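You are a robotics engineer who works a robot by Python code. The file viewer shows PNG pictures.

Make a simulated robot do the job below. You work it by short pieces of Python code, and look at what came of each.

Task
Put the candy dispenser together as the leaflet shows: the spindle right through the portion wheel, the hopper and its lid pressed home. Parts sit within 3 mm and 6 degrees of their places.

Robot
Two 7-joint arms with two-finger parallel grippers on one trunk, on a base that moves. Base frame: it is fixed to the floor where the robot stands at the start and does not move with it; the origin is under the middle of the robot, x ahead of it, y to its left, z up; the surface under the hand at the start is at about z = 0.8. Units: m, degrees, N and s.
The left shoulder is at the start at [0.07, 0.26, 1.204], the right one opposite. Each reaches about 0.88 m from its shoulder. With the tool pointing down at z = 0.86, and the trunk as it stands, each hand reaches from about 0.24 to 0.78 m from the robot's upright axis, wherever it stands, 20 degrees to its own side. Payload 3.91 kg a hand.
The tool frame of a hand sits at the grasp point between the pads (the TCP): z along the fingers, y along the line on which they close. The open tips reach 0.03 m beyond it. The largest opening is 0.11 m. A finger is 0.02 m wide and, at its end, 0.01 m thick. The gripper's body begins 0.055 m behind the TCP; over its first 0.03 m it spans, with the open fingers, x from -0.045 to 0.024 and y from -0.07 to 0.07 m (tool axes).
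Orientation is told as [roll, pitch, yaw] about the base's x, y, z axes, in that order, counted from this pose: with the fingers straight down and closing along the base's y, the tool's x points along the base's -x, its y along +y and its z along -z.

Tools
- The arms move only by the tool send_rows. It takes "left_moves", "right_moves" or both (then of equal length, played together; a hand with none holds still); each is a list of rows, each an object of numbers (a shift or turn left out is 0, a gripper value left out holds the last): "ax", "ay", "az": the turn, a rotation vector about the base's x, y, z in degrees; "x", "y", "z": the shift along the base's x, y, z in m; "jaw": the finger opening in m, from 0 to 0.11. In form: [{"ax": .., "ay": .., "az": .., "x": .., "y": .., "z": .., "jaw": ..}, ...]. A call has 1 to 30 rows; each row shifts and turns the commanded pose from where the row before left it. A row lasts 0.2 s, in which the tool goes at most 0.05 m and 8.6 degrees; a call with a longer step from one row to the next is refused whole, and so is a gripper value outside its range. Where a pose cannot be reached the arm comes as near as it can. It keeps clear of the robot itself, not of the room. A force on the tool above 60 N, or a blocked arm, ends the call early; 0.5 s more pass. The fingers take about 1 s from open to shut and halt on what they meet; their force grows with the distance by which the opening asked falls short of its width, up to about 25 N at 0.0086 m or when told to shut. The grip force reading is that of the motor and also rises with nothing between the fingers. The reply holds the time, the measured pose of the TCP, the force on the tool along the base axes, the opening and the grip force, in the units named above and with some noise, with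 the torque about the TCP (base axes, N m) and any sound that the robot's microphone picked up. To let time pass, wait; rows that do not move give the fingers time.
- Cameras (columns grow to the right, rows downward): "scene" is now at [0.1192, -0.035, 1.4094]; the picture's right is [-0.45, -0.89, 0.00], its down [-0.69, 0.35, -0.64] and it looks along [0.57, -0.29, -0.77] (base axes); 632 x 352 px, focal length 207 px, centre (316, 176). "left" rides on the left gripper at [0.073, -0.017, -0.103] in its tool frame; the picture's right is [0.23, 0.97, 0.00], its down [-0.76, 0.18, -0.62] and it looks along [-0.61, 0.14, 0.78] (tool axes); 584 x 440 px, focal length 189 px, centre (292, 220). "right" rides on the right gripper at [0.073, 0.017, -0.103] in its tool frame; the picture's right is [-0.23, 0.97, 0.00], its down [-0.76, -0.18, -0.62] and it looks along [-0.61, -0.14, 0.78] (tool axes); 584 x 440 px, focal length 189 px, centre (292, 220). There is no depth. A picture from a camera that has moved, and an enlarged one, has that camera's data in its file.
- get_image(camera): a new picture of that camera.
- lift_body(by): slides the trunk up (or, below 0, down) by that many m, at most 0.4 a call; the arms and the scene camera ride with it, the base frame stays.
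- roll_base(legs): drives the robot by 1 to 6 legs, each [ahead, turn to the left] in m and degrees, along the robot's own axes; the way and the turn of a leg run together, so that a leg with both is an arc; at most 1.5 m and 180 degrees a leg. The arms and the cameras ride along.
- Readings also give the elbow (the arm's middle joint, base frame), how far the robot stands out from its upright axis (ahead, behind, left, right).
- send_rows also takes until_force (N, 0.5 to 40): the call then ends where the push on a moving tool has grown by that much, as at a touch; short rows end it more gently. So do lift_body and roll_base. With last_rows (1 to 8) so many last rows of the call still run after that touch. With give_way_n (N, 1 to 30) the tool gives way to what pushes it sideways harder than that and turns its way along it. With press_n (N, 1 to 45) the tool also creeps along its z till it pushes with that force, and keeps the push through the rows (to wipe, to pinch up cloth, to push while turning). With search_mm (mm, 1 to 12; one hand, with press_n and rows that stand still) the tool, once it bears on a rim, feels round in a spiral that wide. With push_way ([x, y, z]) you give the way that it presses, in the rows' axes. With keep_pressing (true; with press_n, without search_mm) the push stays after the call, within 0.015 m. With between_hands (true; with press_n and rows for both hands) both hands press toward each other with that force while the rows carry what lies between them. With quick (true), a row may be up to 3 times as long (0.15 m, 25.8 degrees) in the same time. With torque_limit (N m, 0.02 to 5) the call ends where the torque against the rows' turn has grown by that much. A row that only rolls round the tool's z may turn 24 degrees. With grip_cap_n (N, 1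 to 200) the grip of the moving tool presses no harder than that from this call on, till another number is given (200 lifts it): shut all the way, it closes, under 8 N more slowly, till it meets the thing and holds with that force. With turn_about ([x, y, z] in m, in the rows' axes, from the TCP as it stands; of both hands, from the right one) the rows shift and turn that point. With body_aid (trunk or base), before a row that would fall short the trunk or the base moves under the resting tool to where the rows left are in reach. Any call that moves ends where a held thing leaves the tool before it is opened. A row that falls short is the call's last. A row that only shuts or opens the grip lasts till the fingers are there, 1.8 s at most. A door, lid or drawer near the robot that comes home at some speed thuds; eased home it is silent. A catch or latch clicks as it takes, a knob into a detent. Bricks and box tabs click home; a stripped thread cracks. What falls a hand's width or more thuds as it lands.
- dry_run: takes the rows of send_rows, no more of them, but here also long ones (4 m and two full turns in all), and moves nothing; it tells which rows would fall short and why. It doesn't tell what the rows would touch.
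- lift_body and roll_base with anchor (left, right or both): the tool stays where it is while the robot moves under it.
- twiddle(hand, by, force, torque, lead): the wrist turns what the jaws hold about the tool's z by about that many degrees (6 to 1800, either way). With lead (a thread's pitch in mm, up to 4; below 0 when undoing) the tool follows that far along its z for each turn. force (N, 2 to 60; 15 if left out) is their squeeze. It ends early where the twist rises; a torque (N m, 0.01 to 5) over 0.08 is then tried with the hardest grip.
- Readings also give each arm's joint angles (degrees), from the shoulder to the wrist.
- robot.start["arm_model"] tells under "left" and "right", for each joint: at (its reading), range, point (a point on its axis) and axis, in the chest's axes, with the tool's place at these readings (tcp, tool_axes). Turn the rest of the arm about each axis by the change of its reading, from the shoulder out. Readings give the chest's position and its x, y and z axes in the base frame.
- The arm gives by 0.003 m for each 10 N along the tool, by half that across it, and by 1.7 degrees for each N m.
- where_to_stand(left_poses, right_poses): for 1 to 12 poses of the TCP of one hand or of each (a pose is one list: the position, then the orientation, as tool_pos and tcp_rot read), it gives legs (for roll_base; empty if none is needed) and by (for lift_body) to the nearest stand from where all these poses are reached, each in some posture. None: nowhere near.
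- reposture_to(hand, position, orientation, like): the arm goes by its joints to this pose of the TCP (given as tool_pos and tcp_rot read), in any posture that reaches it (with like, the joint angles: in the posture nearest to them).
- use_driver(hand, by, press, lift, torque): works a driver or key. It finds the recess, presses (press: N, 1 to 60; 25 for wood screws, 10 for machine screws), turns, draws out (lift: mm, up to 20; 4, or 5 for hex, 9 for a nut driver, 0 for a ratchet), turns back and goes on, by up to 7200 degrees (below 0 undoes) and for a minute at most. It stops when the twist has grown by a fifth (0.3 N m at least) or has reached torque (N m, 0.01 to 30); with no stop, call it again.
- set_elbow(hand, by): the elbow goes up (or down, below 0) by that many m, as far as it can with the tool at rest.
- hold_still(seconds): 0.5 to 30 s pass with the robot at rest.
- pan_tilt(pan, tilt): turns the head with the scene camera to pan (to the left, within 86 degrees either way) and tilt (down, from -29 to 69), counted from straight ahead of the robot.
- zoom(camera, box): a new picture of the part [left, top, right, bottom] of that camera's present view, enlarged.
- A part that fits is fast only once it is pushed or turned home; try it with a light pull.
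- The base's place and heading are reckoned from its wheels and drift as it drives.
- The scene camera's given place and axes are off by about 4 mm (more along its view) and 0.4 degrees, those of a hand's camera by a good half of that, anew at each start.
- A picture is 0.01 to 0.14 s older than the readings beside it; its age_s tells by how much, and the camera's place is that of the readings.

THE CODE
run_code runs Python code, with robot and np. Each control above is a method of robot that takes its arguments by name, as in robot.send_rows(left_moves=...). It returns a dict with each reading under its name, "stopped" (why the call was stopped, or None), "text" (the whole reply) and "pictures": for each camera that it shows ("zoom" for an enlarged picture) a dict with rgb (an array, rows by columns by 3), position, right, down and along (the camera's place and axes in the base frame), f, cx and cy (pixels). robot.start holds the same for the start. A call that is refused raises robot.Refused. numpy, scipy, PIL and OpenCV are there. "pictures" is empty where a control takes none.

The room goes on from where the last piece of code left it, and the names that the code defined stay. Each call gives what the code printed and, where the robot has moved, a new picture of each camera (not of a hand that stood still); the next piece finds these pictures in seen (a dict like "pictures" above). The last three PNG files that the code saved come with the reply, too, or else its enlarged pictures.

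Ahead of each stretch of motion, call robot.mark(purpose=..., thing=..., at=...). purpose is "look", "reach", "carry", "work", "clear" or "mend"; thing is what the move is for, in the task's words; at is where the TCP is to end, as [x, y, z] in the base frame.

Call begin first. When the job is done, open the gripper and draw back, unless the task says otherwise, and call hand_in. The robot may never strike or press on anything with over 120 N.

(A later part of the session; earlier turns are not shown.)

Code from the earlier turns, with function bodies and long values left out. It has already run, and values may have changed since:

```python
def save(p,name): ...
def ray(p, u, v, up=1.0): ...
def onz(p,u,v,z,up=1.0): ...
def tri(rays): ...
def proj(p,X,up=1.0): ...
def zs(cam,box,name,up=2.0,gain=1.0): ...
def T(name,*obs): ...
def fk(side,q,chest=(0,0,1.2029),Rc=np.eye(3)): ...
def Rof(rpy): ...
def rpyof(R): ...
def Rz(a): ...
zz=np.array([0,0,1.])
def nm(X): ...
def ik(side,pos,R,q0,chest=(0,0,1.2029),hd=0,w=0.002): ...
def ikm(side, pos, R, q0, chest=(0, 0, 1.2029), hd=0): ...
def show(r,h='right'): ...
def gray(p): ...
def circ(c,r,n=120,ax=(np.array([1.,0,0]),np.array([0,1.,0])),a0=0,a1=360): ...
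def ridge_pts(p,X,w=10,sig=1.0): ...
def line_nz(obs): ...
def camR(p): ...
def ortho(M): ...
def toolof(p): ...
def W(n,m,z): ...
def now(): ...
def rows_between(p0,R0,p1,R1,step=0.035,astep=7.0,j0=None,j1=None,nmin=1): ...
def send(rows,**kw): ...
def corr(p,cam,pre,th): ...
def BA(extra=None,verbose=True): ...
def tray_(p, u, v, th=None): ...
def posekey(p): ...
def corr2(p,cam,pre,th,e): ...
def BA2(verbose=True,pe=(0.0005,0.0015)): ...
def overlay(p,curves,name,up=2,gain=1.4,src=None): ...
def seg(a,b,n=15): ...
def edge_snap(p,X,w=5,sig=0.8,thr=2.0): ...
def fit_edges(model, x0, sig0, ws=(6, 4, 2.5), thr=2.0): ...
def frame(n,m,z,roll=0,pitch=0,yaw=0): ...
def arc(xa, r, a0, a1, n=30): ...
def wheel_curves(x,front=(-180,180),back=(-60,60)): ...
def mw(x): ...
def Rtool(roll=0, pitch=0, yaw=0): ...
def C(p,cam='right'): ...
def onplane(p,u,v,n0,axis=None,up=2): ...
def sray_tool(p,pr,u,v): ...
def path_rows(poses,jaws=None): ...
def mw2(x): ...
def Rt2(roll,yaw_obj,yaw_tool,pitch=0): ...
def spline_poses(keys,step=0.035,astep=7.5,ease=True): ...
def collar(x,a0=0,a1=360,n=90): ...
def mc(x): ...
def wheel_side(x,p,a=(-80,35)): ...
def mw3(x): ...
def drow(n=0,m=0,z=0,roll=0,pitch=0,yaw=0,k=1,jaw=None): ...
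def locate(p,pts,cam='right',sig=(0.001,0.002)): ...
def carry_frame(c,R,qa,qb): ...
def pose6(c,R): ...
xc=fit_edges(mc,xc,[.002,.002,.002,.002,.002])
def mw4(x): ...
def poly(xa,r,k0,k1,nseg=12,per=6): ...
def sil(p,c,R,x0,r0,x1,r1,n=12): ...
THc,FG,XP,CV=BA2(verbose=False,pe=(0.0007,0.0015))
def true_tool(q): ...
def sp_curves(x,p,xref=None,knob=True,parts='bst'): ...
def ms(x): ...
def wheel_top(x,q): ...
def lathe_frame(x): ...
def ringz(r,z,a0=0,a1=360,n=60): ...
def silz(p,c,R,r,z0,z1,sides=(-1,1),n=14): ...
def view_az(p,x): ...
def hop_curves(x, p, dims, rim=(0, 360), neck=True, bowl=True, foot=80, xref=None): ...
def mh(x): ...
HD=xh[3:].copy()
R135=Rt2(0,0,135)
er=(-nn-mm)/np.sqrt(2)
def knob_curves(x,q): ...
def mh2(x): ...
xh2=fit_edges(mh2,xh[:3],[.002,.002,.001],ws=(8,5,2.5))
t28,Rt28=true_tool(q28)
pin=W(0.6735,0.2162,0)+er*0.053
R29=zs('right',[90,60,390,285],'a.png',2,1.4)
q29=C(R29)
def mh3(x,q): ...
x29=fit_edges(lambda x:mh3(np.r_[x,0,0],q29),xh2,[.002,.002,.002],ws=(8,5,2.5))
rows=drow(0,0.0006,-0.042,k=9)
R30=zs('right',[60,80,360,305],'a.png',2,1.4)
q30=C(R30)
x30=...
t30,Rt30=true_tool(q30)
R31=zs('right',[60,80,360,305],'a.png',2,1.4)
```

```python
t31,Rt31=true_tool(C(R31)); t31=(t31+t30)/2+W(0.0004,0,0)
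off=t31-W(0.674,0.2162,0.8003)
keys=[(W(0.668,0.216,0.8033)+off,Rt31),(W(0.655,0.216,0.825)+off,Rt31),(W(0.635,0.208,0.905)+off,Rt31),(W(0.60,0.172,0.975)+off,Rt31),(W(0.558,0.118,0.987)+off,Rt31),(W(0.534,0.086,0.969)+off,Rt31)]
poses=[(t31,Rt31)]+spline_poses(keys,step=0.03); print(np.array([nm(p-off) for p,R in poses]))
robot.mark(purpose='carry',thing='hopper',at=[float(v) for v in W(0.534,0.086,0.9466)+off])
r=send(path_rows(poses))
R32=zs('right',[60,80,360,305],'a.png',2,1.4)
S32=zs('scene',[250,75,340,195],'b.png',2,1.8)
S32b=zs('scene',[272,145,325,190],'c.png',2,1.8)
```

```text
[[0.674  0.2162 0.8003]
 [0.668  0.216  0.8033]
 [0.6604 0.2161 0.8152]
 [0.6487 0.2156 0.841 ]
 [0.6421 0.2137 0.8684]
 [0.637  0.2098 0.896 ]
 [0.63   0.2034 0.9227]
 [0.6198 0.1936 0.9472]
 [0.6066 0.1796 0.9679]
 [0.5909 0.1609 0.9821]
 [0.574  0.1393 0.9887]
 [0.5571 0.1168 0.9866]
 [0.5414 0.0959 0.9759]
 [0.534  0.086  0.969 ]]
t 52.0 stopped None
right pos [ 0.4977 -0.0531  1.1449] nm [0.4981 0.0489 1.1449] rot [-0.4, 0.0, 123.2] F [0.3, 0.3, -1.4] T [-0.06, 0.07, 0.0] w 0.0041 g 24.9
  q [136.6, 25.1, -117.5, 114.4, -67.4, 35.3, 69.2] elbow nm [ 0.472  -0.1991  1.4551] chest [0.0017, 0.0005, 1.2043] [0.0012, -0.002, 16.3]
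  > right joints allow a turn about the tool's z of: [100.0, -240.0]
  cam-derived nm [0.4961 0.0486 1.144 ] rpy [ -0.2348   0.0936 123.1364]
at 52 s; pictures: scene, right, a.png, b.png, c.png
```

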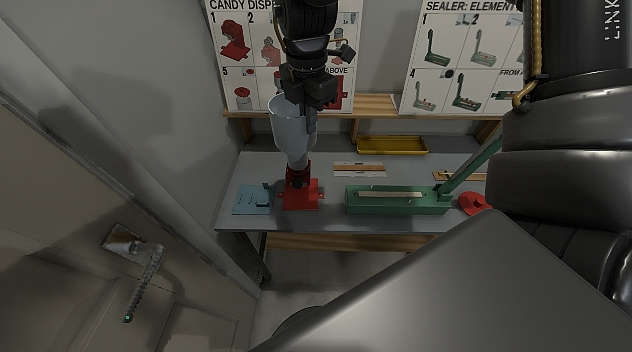

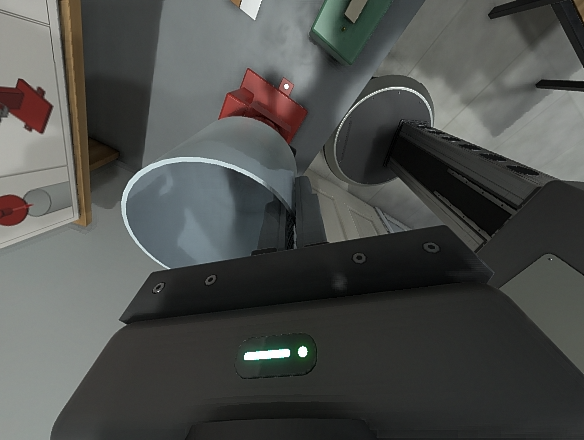

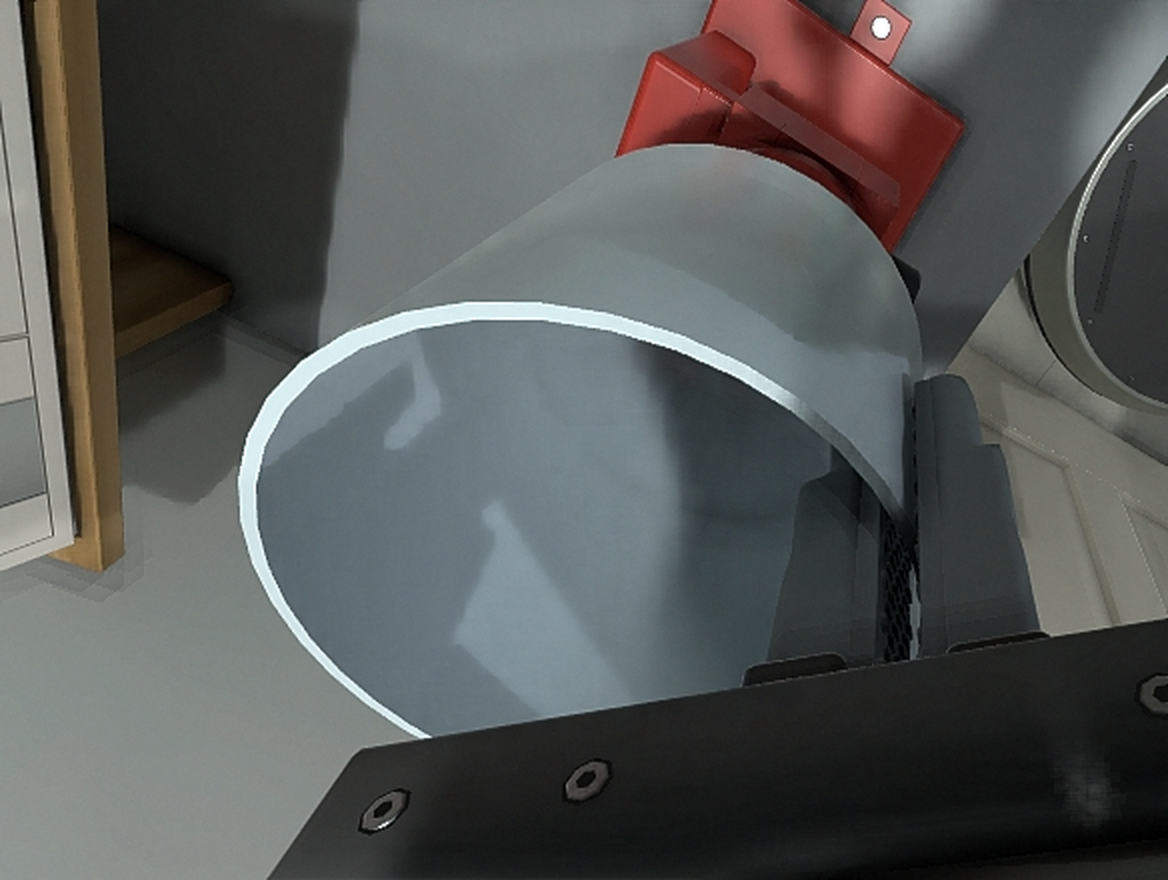

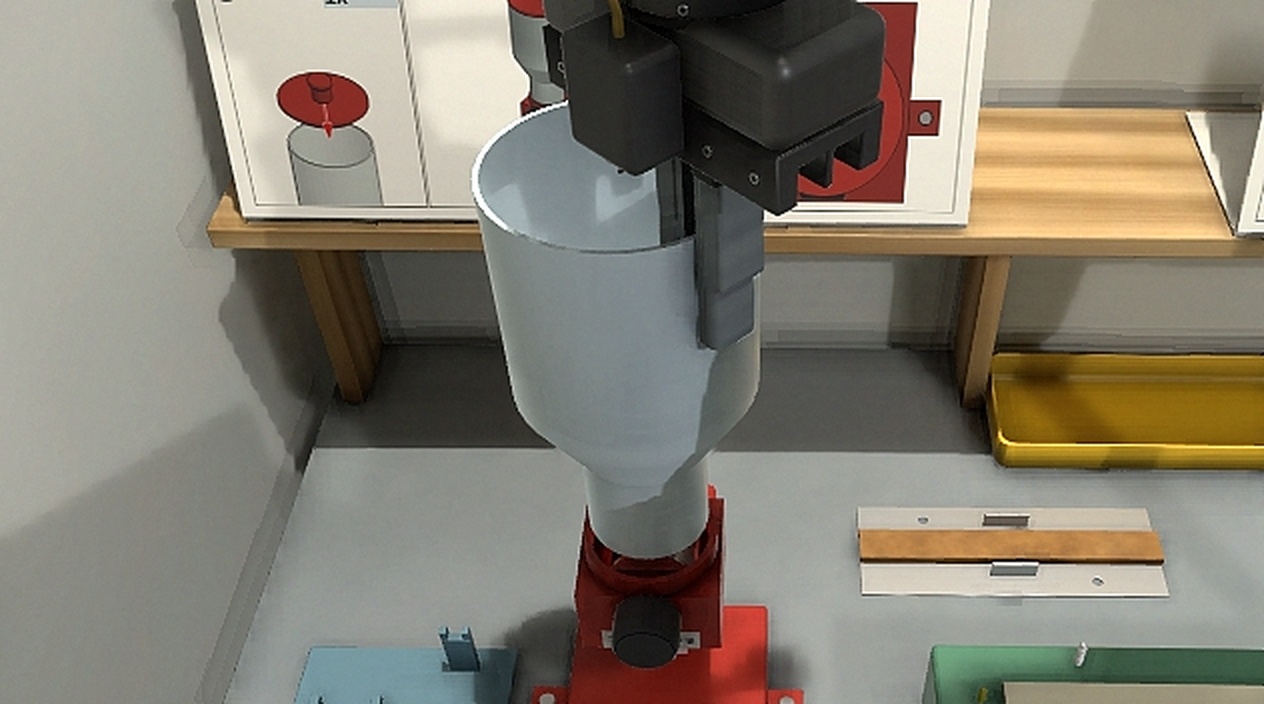

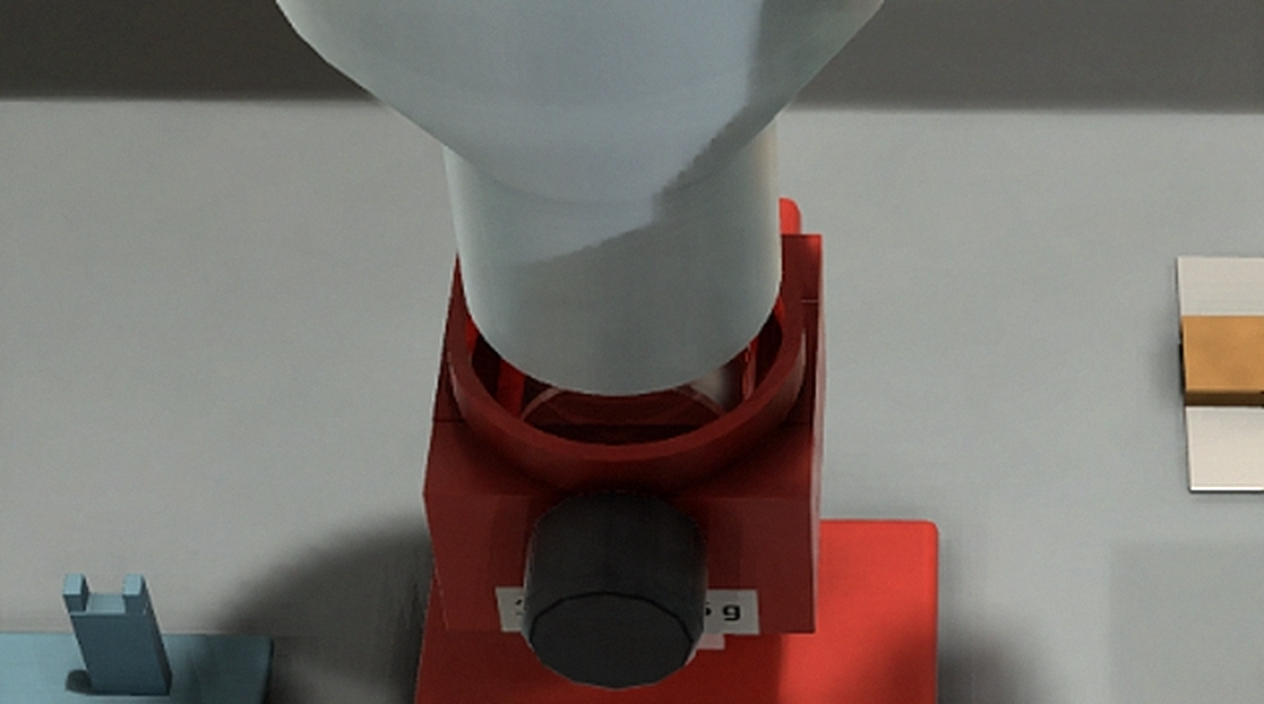

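```python
def same_pose(q,p):
    z=dict(p); z.update({k:q[k] for k in ('position','right','down','along')}); return z
qs32b=locate(S32b,dict(topFL=(424,494),topBR=(821,236),botFR=(815,633),botFL=(445,630),seamFL=(434,421)),'scene',sig=(0.0005,0.001))
qs32=same_pose(qs32b,S32)
q32=locate(R32,dict(screwR=(881,27),topBR=(735,101),topFR=(898,205)),sig=(0.0007,0.0015))
q31=C(R31); x31=fit_edges(lambda x:[(q31,X) for X in hop_curves(np.r_[x,0,0],q31,HD,rim=(-100,60),neck=False,foot=0,bowl=False)],x30,[.002,.002,.002],ws=(8,5,2.5)); print(x31)
x32a=pose6(*carry_frame(*frame(*x31),q31,q32))[:5]; print('carried',x32a)
def mh4(x):
    out=[(qs32b,X) for X in hop_curves(x,qs32b,HD,rim=None,bowl=False,xref=x32a)]
    out+=[(qs32,X) for X in hop_curves(x,qs32,HD,rim=(40,200),bowl=False,neck=False,foot=0)]
    c,R=lathe_frame(x); out+=[(qs32,c+X@R.T) for X in silz(qs32,c,R,HD[0],0.10,0.18,sides=(-1,))+silz(qs32,c,R,HD[0],0.10,0.13,sides=(1,))]
    out+=[(q32,X) for X in hop_curves(x,q32,HD,rim=(-100,60),neck=False,foot=0,bowl=False)]
    return out
x32=fit_edges(mh4,x32a,[.002,.002,.001,0.5,0.5],ws=(6,4,2)); print('fit',x32)
xc2=fit_edges(lambda x:[(qs32b,X) for X in collar(np.r_[x[:2],xc[2:]],100,260,50)],xc[:2],[.002,.002],ws=(4,2)); print('collar in this view',xc2,xc)
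overlay(qs32b,[X for p,X in mh4(x32) if p is qs32b]+[(X,(0,255,255)) for X in collar(np.r_[xc2,xc[2:]],100,260,50)],'a.png',gain=1.9)
overlay(qs32,[X for p,X in mh4(x32) if p is qs32],'b.png',gain=1.6)
```

```text
cam err [ 0.02  0.04 -0.01] [ 0. -0.  0.] res [ 0.   0.3  0.  -0.7 -1.8  1.1  2.9 -0.5 -0.3 -0.2]
cam err [-0.31  0.35  0.15] [ 0.03  0.03 -0.01] res [ 0.2 -0.   0.  -0.6 -0.   2.9]
n 121 median px 0.10637281606588098
[0.6742 0.215  0.8016]
carried [ 0.5324  0.0845  0.9713 -0.0959  0.0209]
n 320 median px 0.25831761844902046
fit [ 0.5331  0.0853  0.9711  0.109  -0.1799]
n 102 median px 0.11463259729256461
collar in this view [0.5341 0.0861] [0.5341 0.0855 0.9569 0.0338 0.03  ]
at 52 s; pictures: a.png, b.png
```

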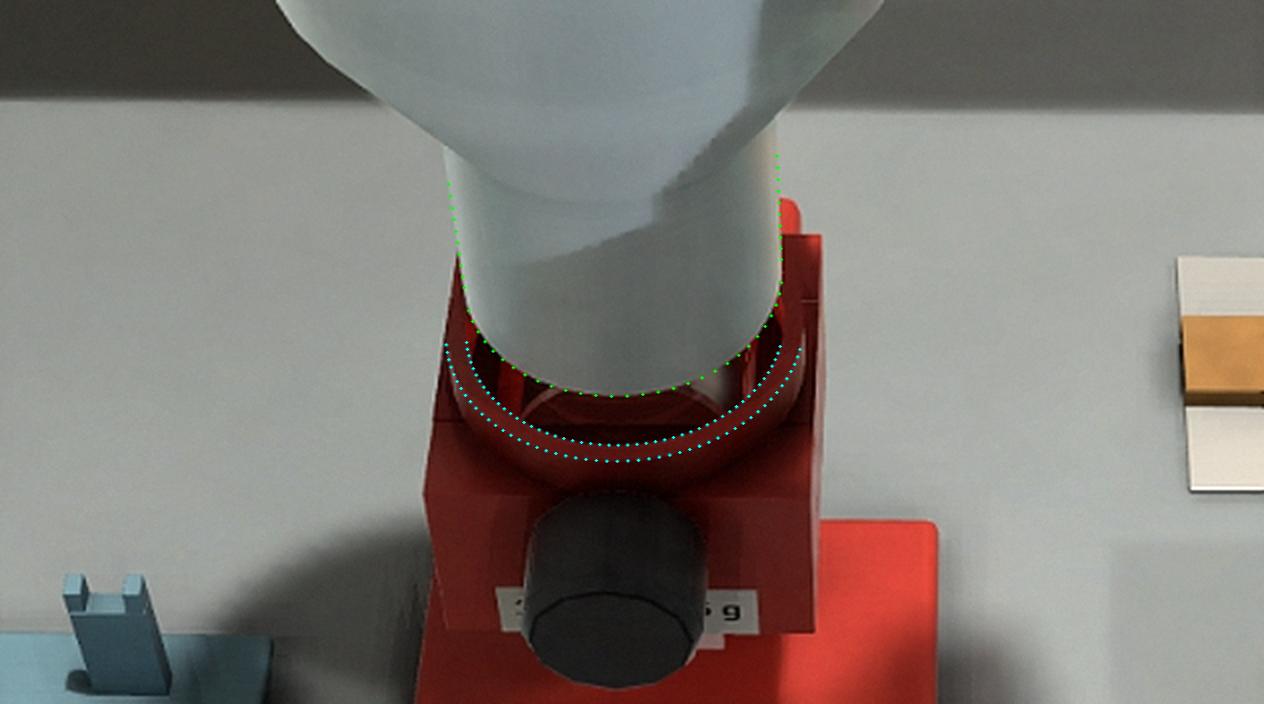

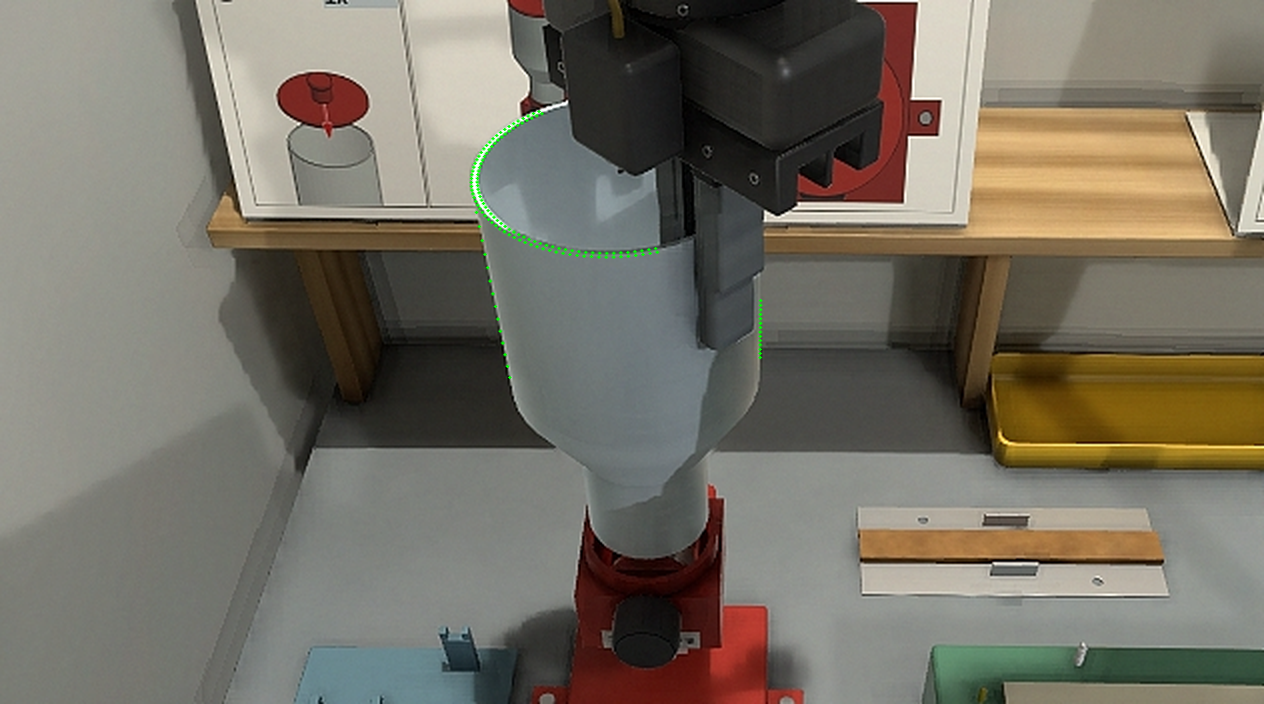

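```python
r=send(drow(0.001,0.0008,-0.012,k=3),until_force=4)
S33b=zs('scene',[272,145,325,190],'a.png',2,1.8)
S33=zs('scene',[250,75,340,195],'b.png',2,1.8)
R33=zs('right',[60,60,360,285],'c.png',2,1.4)
def meas_hop(Sb,x0):
    q=C(Sb,'scene')
    # shift the camera so that the collar fits, then fit the neck
    xcv=fit_edges(lambda x:[(q,X) for X in collar(np.r_[x[:2],xc[2:]],105,255,50)],[0.5341,0.086],[.002,.002],ws=(5,3,2))
    q=dict(q); q['position']=q['position']+W(0.5341-xcv[0],0.0861-xcv[1],0)
    x=fit_edges(lambda x:[(q,X) for X in hop_curves(np.r_[x,0,0],q,HD,rim=None,bowl=False,xref=np.r_[x0,0,0])],x0,[.002,.002,.00005],ws=(5,3,2))
    return q,x
q33,x33=meas_hop(S33b,np.array([0.5341,0.0861,0.9591])); print(x33)
```

```text
t 52.9 stopped None
right pos [ 0.4986 -0.0523  1.1326] nm [0.4988 0.0499 1.1326] rot [-0.4, 0.0, 123.2] F [-0.4, 0.1, -0.7] T [-0.05, 0.08, 0.02] w 0.0041 g 25.2
  q [135.2, 25.1, -117.7, 114.8, -66.9, 33.6, 69.6] elbow nm [ 0.4776 -0.1954  1.4442] chest [0.0017, 0.0001, 1.2043] [0.0012, -0.002, 16.3]
  > right joints allow a turn about the tool's z of: [100.0, -240.0]
  cam-derived nm [0.4973 0.0492 1.1312] rpy [ -0.3621   0.0902 123.1751]
n 77 median px 0.21794677288238268
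n 53 median px 0.22490418374875476
[0.5357 0.0862 0.9591]
at 53 s; pictures: scene, right, a.png, b.png, c.png
```

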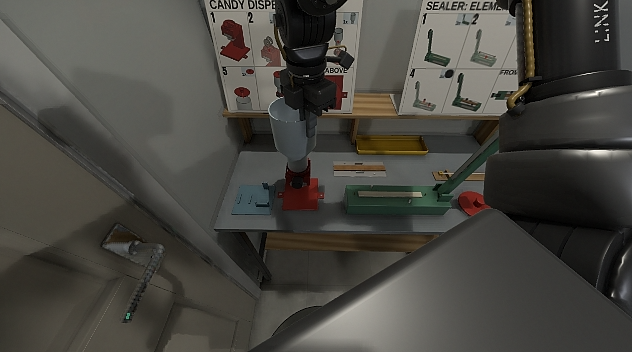

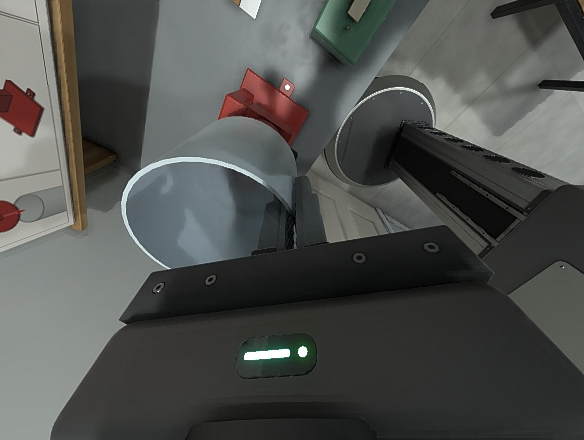

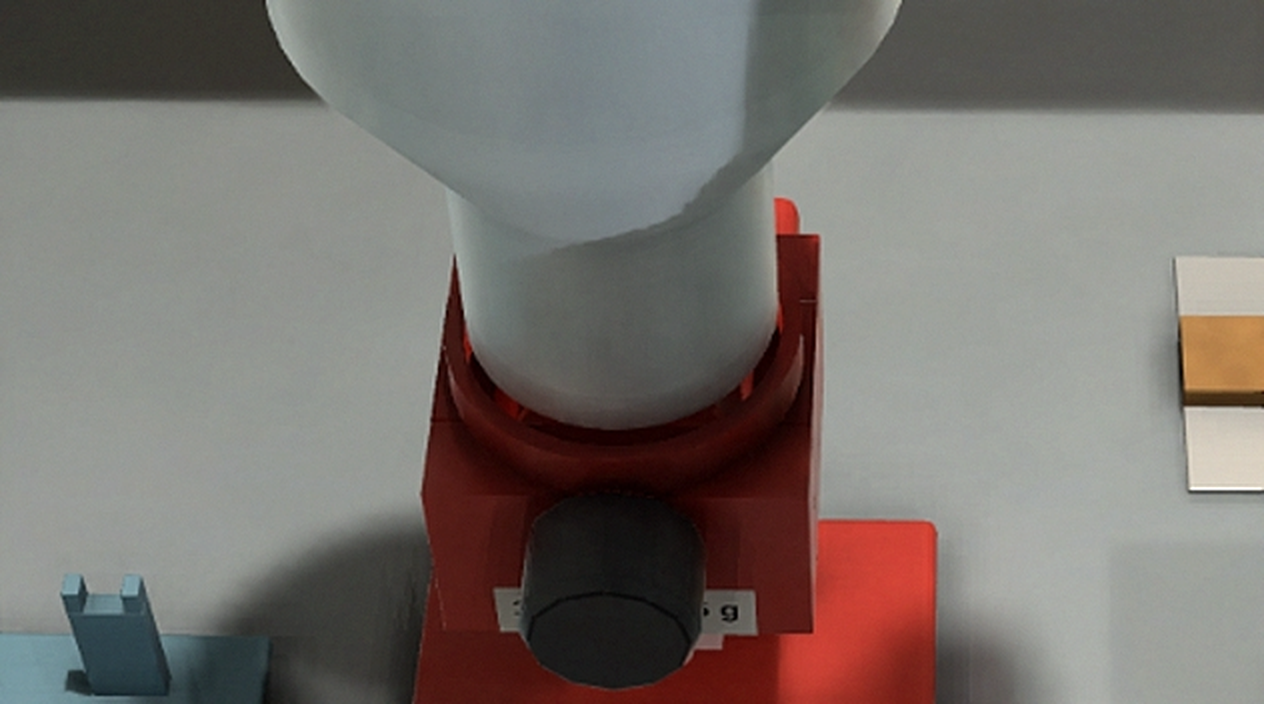

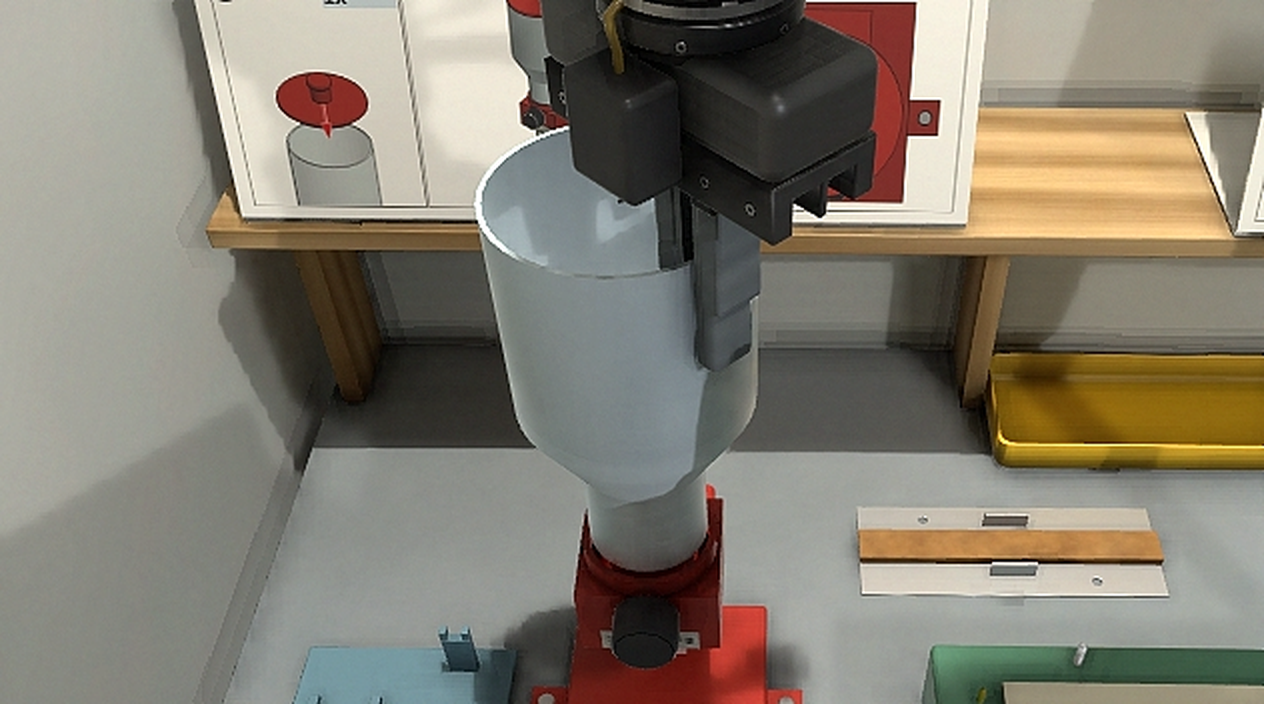

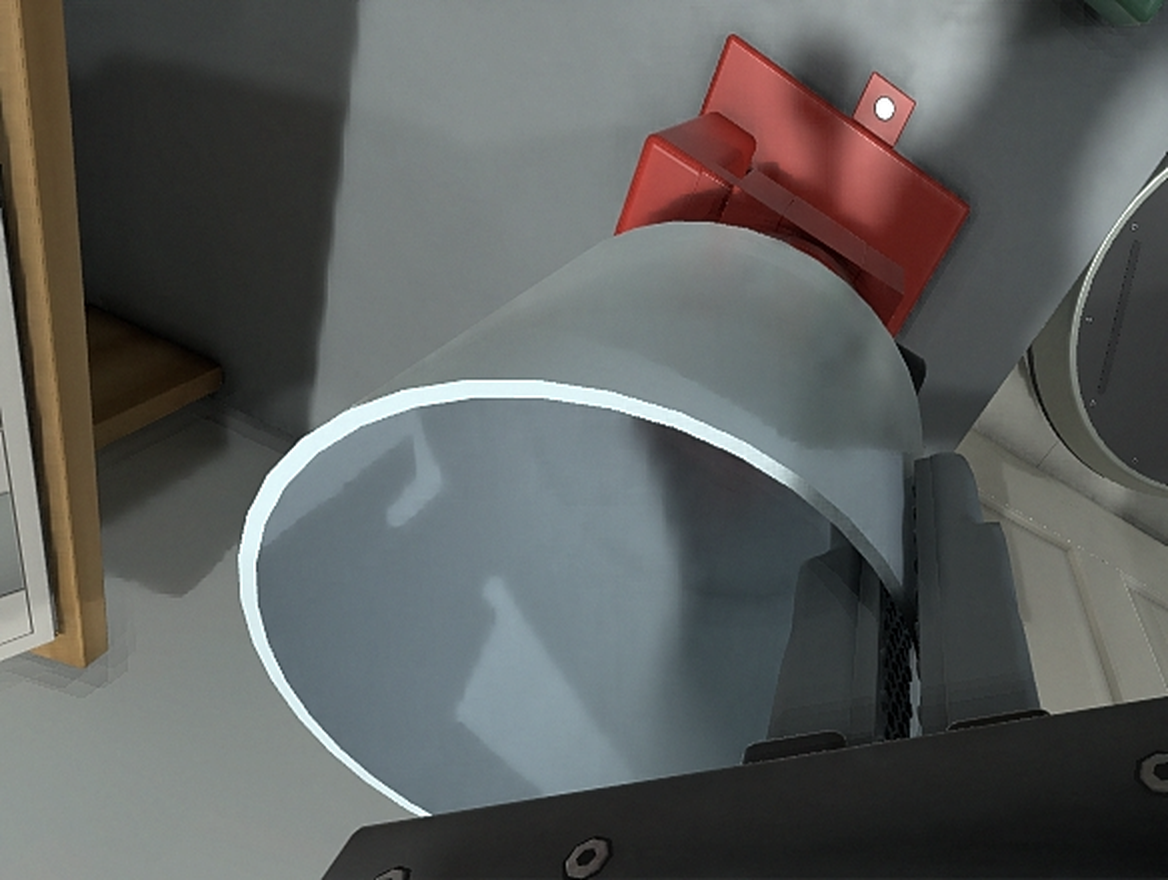

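```python
qs33b=locate(S33b,dict(topFL=(422,494),topBR=(819,236),botFR=(813,633),botFL=(443,630),seamFL=(432,421)),'scene',sig=(0.0007,0.001))
qs33=same_pose(qs33b,S33)
q33=locate(R33,dict(screwR=(884,108),topBR=(735,185),topFR=(902,293)),sig=(0.0007,0.0015))
x33a=pose6(*carry_frame(*lathe_frame(x32),q32,q33))[:5]; print('carried',x33a)
def mh5(x,qsb,qs,qr,xref):
    out=[(qsb,X) for X in hop_curves(x,qsb,HD,rim=None,bowl=False,xref=xref)]
    out+=[(qs,X) for X in hop_curves(x,qs,HD,rim=(40,200),bowl=False,neck=False,foot=0)]
    c,R=lathe_frame(x); out+=[(qs,c+X@R.T) for X in silz(qs,c,R,HD[0],0.10,0.18,sides=(-1,))+silz(qs,c,R,HD[0],0.10,0.13,sides=(1,))]
    out+=[(qr,X) for X in hop_curves(x,qr,HD,rim=(-100,60),neck=False,foot=0,bowl=False)]
    return out
x33=fit_edges(lambda x:mh5(x,qs33b,qs33,q33,x33a),x33a,[.002,.002,.001,0.5,0.5],ws=(6,4,2)); print('fit',x33)
overlay(qs33b,[X for p,X in mh5(x33,qs33b,qs33,q33,x33a) if p is qs33b]+[(X,(0,255,255)) for X in collar(np.r_[0.5341,0.0861,xc[2:]],100,260,25)],'a.png',gain=3)
```

```text
cam err [ 0.02  0.01 -0.05] [-0. -0. -0.] res [ 0.   0.4  0.1 -0.7 -1.7  1.   3.1 -0.4 -0.3 -0.1]
cam err [-0.12  0.25  0.3 ] [ 0.01  0.02 -0.  ] res [ 0.9 -0.5 -1.3 -0.3  0.4  2.8]
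carried [ 0.5347  0.086   0.9586  0.1827 -0.2799]
n 296 median px 0.37224696720452044
fit [ 0.5364  0.0862  0.9581  0.1882 -0.7771]
at 53 s; pictures: a.png
```

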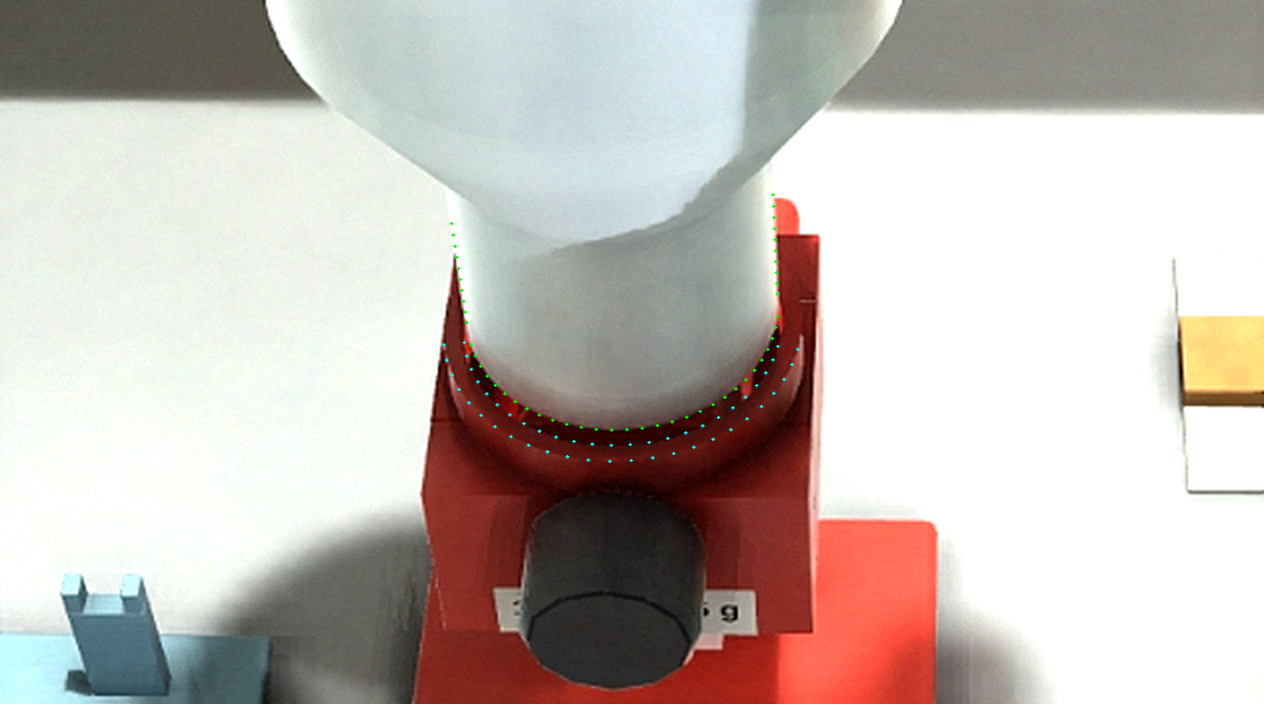

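```python
r=send(drow(-0.0011,0,0)+drow(0,0,-0.0135,k=9),until_force=4)
S34b=zs('scene',[272,145,325,190],'a.png',2,2.2)
S34=zs('scene',[250,75,340,195],'b.png',2,1.8)
R34=zs('right',[60,60,360,285],'c.png',2,1.4)
```

```text
t 55.6 stopped stopped in row 10 (right hand): the force on the tool changed by as much as was asked; the commanded pose now lies on the row's line, as far along as the tool got
right pos [ 0.4967 -0.052   1.1235] nm [0.4969 0.0498 1.1235] rot [-0.2, 0.0, 123.2] F [1.7, 1.9, 2.9] T [-0.08, 0.15, 0.03] w 0.0041 g 25.4
  q [133.9, 25.2, -117.6, 115.6, -66.5, 32.1, 70.4] elbow nm [ 0.4828 -0.1928  1.4399] chest [0.0017, 0.0004, 1.2043] [0.0012, -0.002, 16.3]
  > right joints allow a turn about the tool's z of: [100.0, -240.0]
  > heard: snap
  > stopped in row 10 (right hand): the force on the tool changed by as much as was asked; the commanded pose now lies on the row's line, as far along as the tool got
  cam-derived nm [0.496  0.0491 1.1208] rpy [ -0.1806   0.0431 123.1435]
at 56 s; pictures: scene, right, a.png, b.png, c.png
```

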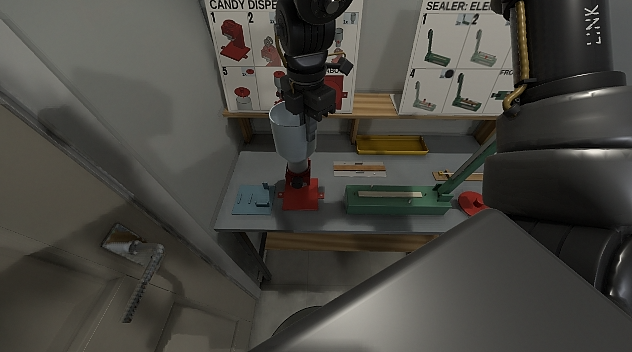

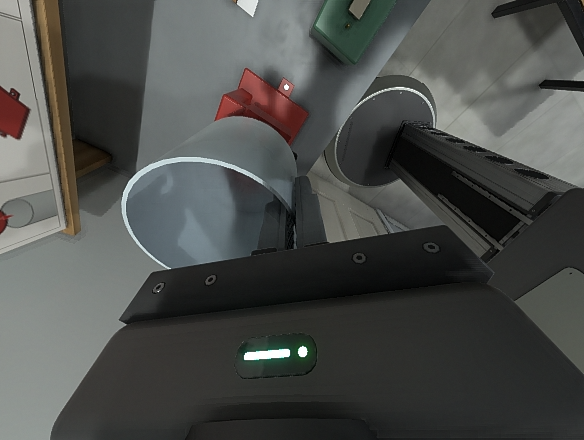

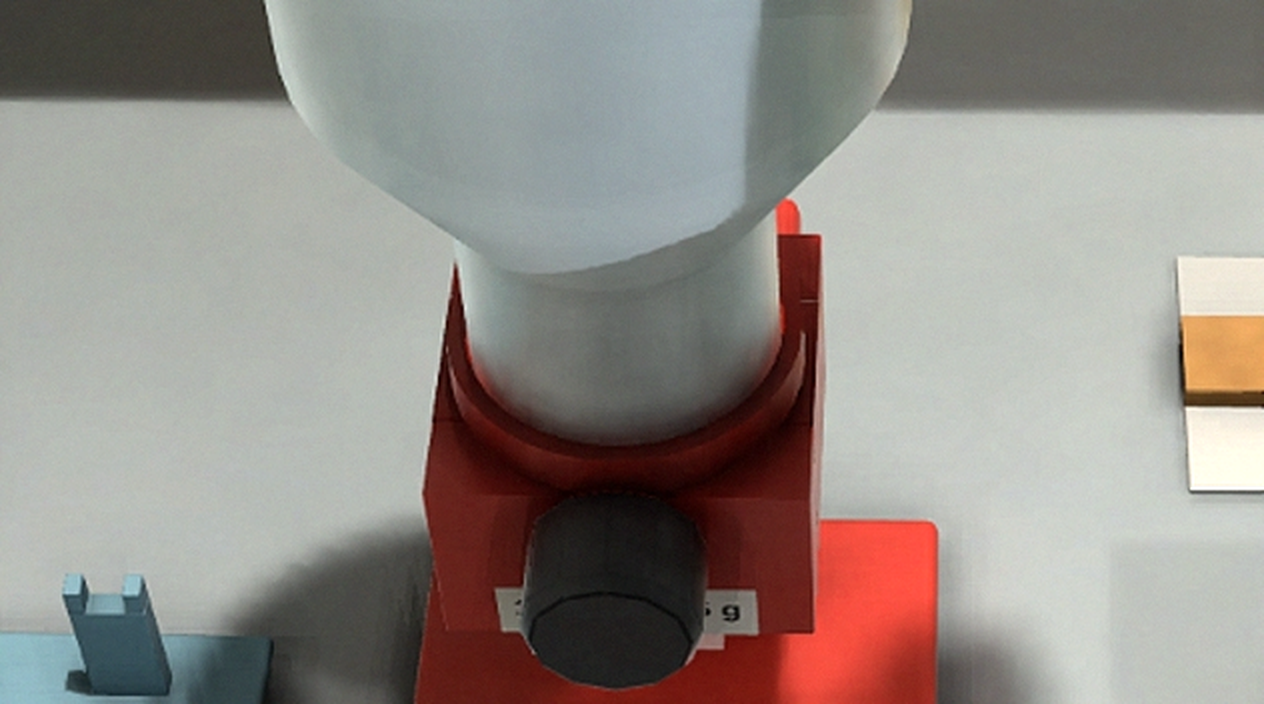

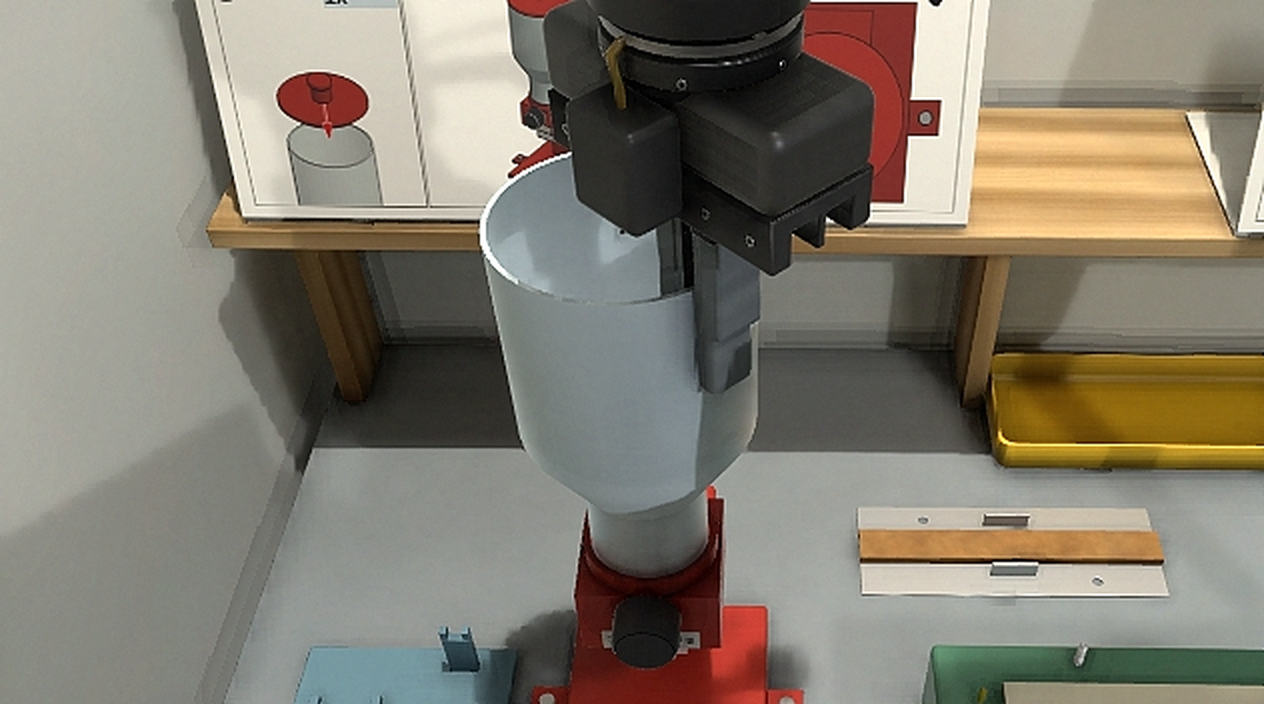

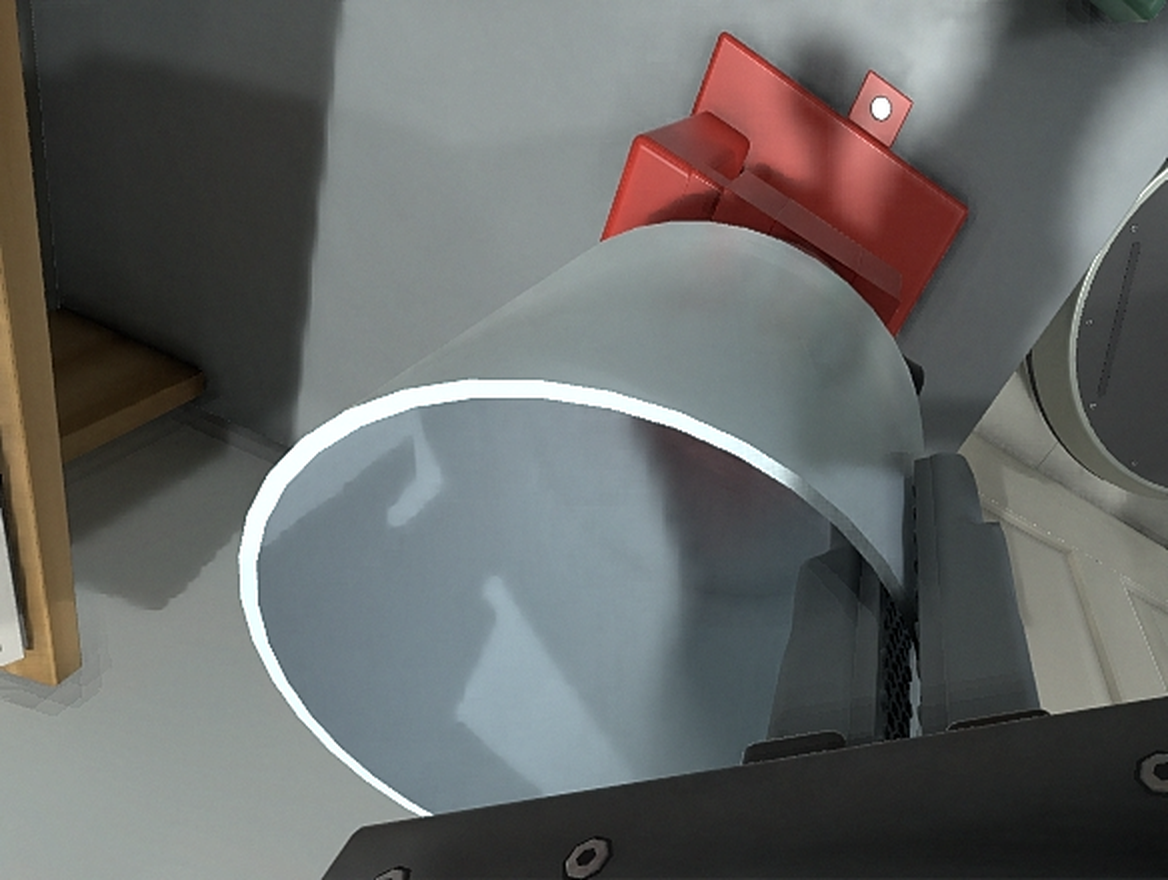

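```python
qs34b=locate(S34b,dict(topFL=(424,494),topBR=(821,236),botFR=(815,633),botFL=(445,630),seamFL=(434,421)),'scene',sig=(0.0007,0.001))
qs34=same_pose(qs34b,S34)
q34=locate(R34,dict(screwR=(881,108),topBR=(727,188),topFR=(900,300)),sig=(0.0007,0.0015))
x34a=pose6(*carry_frame(*lathe_frame(x32),q32,q34))[:5]; print('carried',x34a)
def mh6(x,qsb,qs,qr,xref):
    c,R=lathe_frame(x)
    out=[(qsb,c+X@R.T) for X in silz(qsb,c,R,HD[3],0.014,0.03,n=10)]
    out+=[(qs,X) for X in hop_curves(x,qs,HD,rim=(40,200),bowl=False,neck=False,foot=0)]
    out+=[(qs,c+X@R.T) for X in silz(qs,c,R,HD[0],0.10,0.18,sides=(-1,))+silz(qs,c,R,HD[0],0.10,0.13,sides=(1,))]
    out+=[(qr,X) for X in hop_curves(x,qr,HD,rim=(-100,60),neck=False,foot=0,bowl=False)]
    return out
x34=fit_edges(lambda x:mh6(x,qs34b,qs34,q34,x34a),x34a,[.001,.001,.002,0.5,0.5],ws=(6,4,2)); print('fit',x34,'top face',XP['topFL'][2])
```

```text
cam err [ 0.06  0.09 -0.02] [ 0.   -0.01  0.  ] res [ 0.1  0.3  0.  -0.7 -1.8  1.   2.9 -0.5 -0.3 -0.2]
cam err [0.47 0.55 0.34] [ 0.03 -0.02 -0.01] res [ 0.7 -0.4 -2.1 -0.3 -0.1  1.9]
carried [ 0.5337  0.086   0.9481  0.1075 -0.156 ]
n 286 median px 0.24975986928112132
fit [0.5307 0.0858 0.9487 0.0466 0.7956] top face 0.9465284811015515
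at 56 s; pictures: none, as the robot has not moved
```

```python
robot.mark(purpose='work',thing='hopper, pressed home',at=[float(v) for v in W(0.4965,0.0495,1.120)])
r=send(drow(0,0,-0.0036,k=3)+drow(k=2))
R35=zs('right',[60,60,360,285],'c.png',2,1.4); S35=zs('scene',[250,75,340,195],'b.png',2,1.8); S35b=zs('scene',[272,145,325,190],'a.png',2,2.2)
```

```text
t 56.6 stopped None
right pos [ 0.4966 -0.0521  1.1235] nm [0.4968 0.0497 1.1235] rot [-0.3, 0.0, 123.2] F [4.4, -0.2, 8.2] T [-0.47, -0.03, 0.01] w 0.0041 g 25.1
  q [133.8, 25.2, -117.6, 115.5, -66.6, 32.1, 70.4] elbow nm [ 0.4828 -0.1928  1.4399] chest [0.0016, 0.0003, 1.2043] [0.0012, -0.002, 16.3]
  > right joints allow a turn about the tool's z of: [100.0, -240.0]
  cam-derived nm [0.4959 0.049  1.1208] rpy [ -0.2162   0.0485 123.1009]
at 57 s; pictures: scene, c.png, b.png, a.png
```

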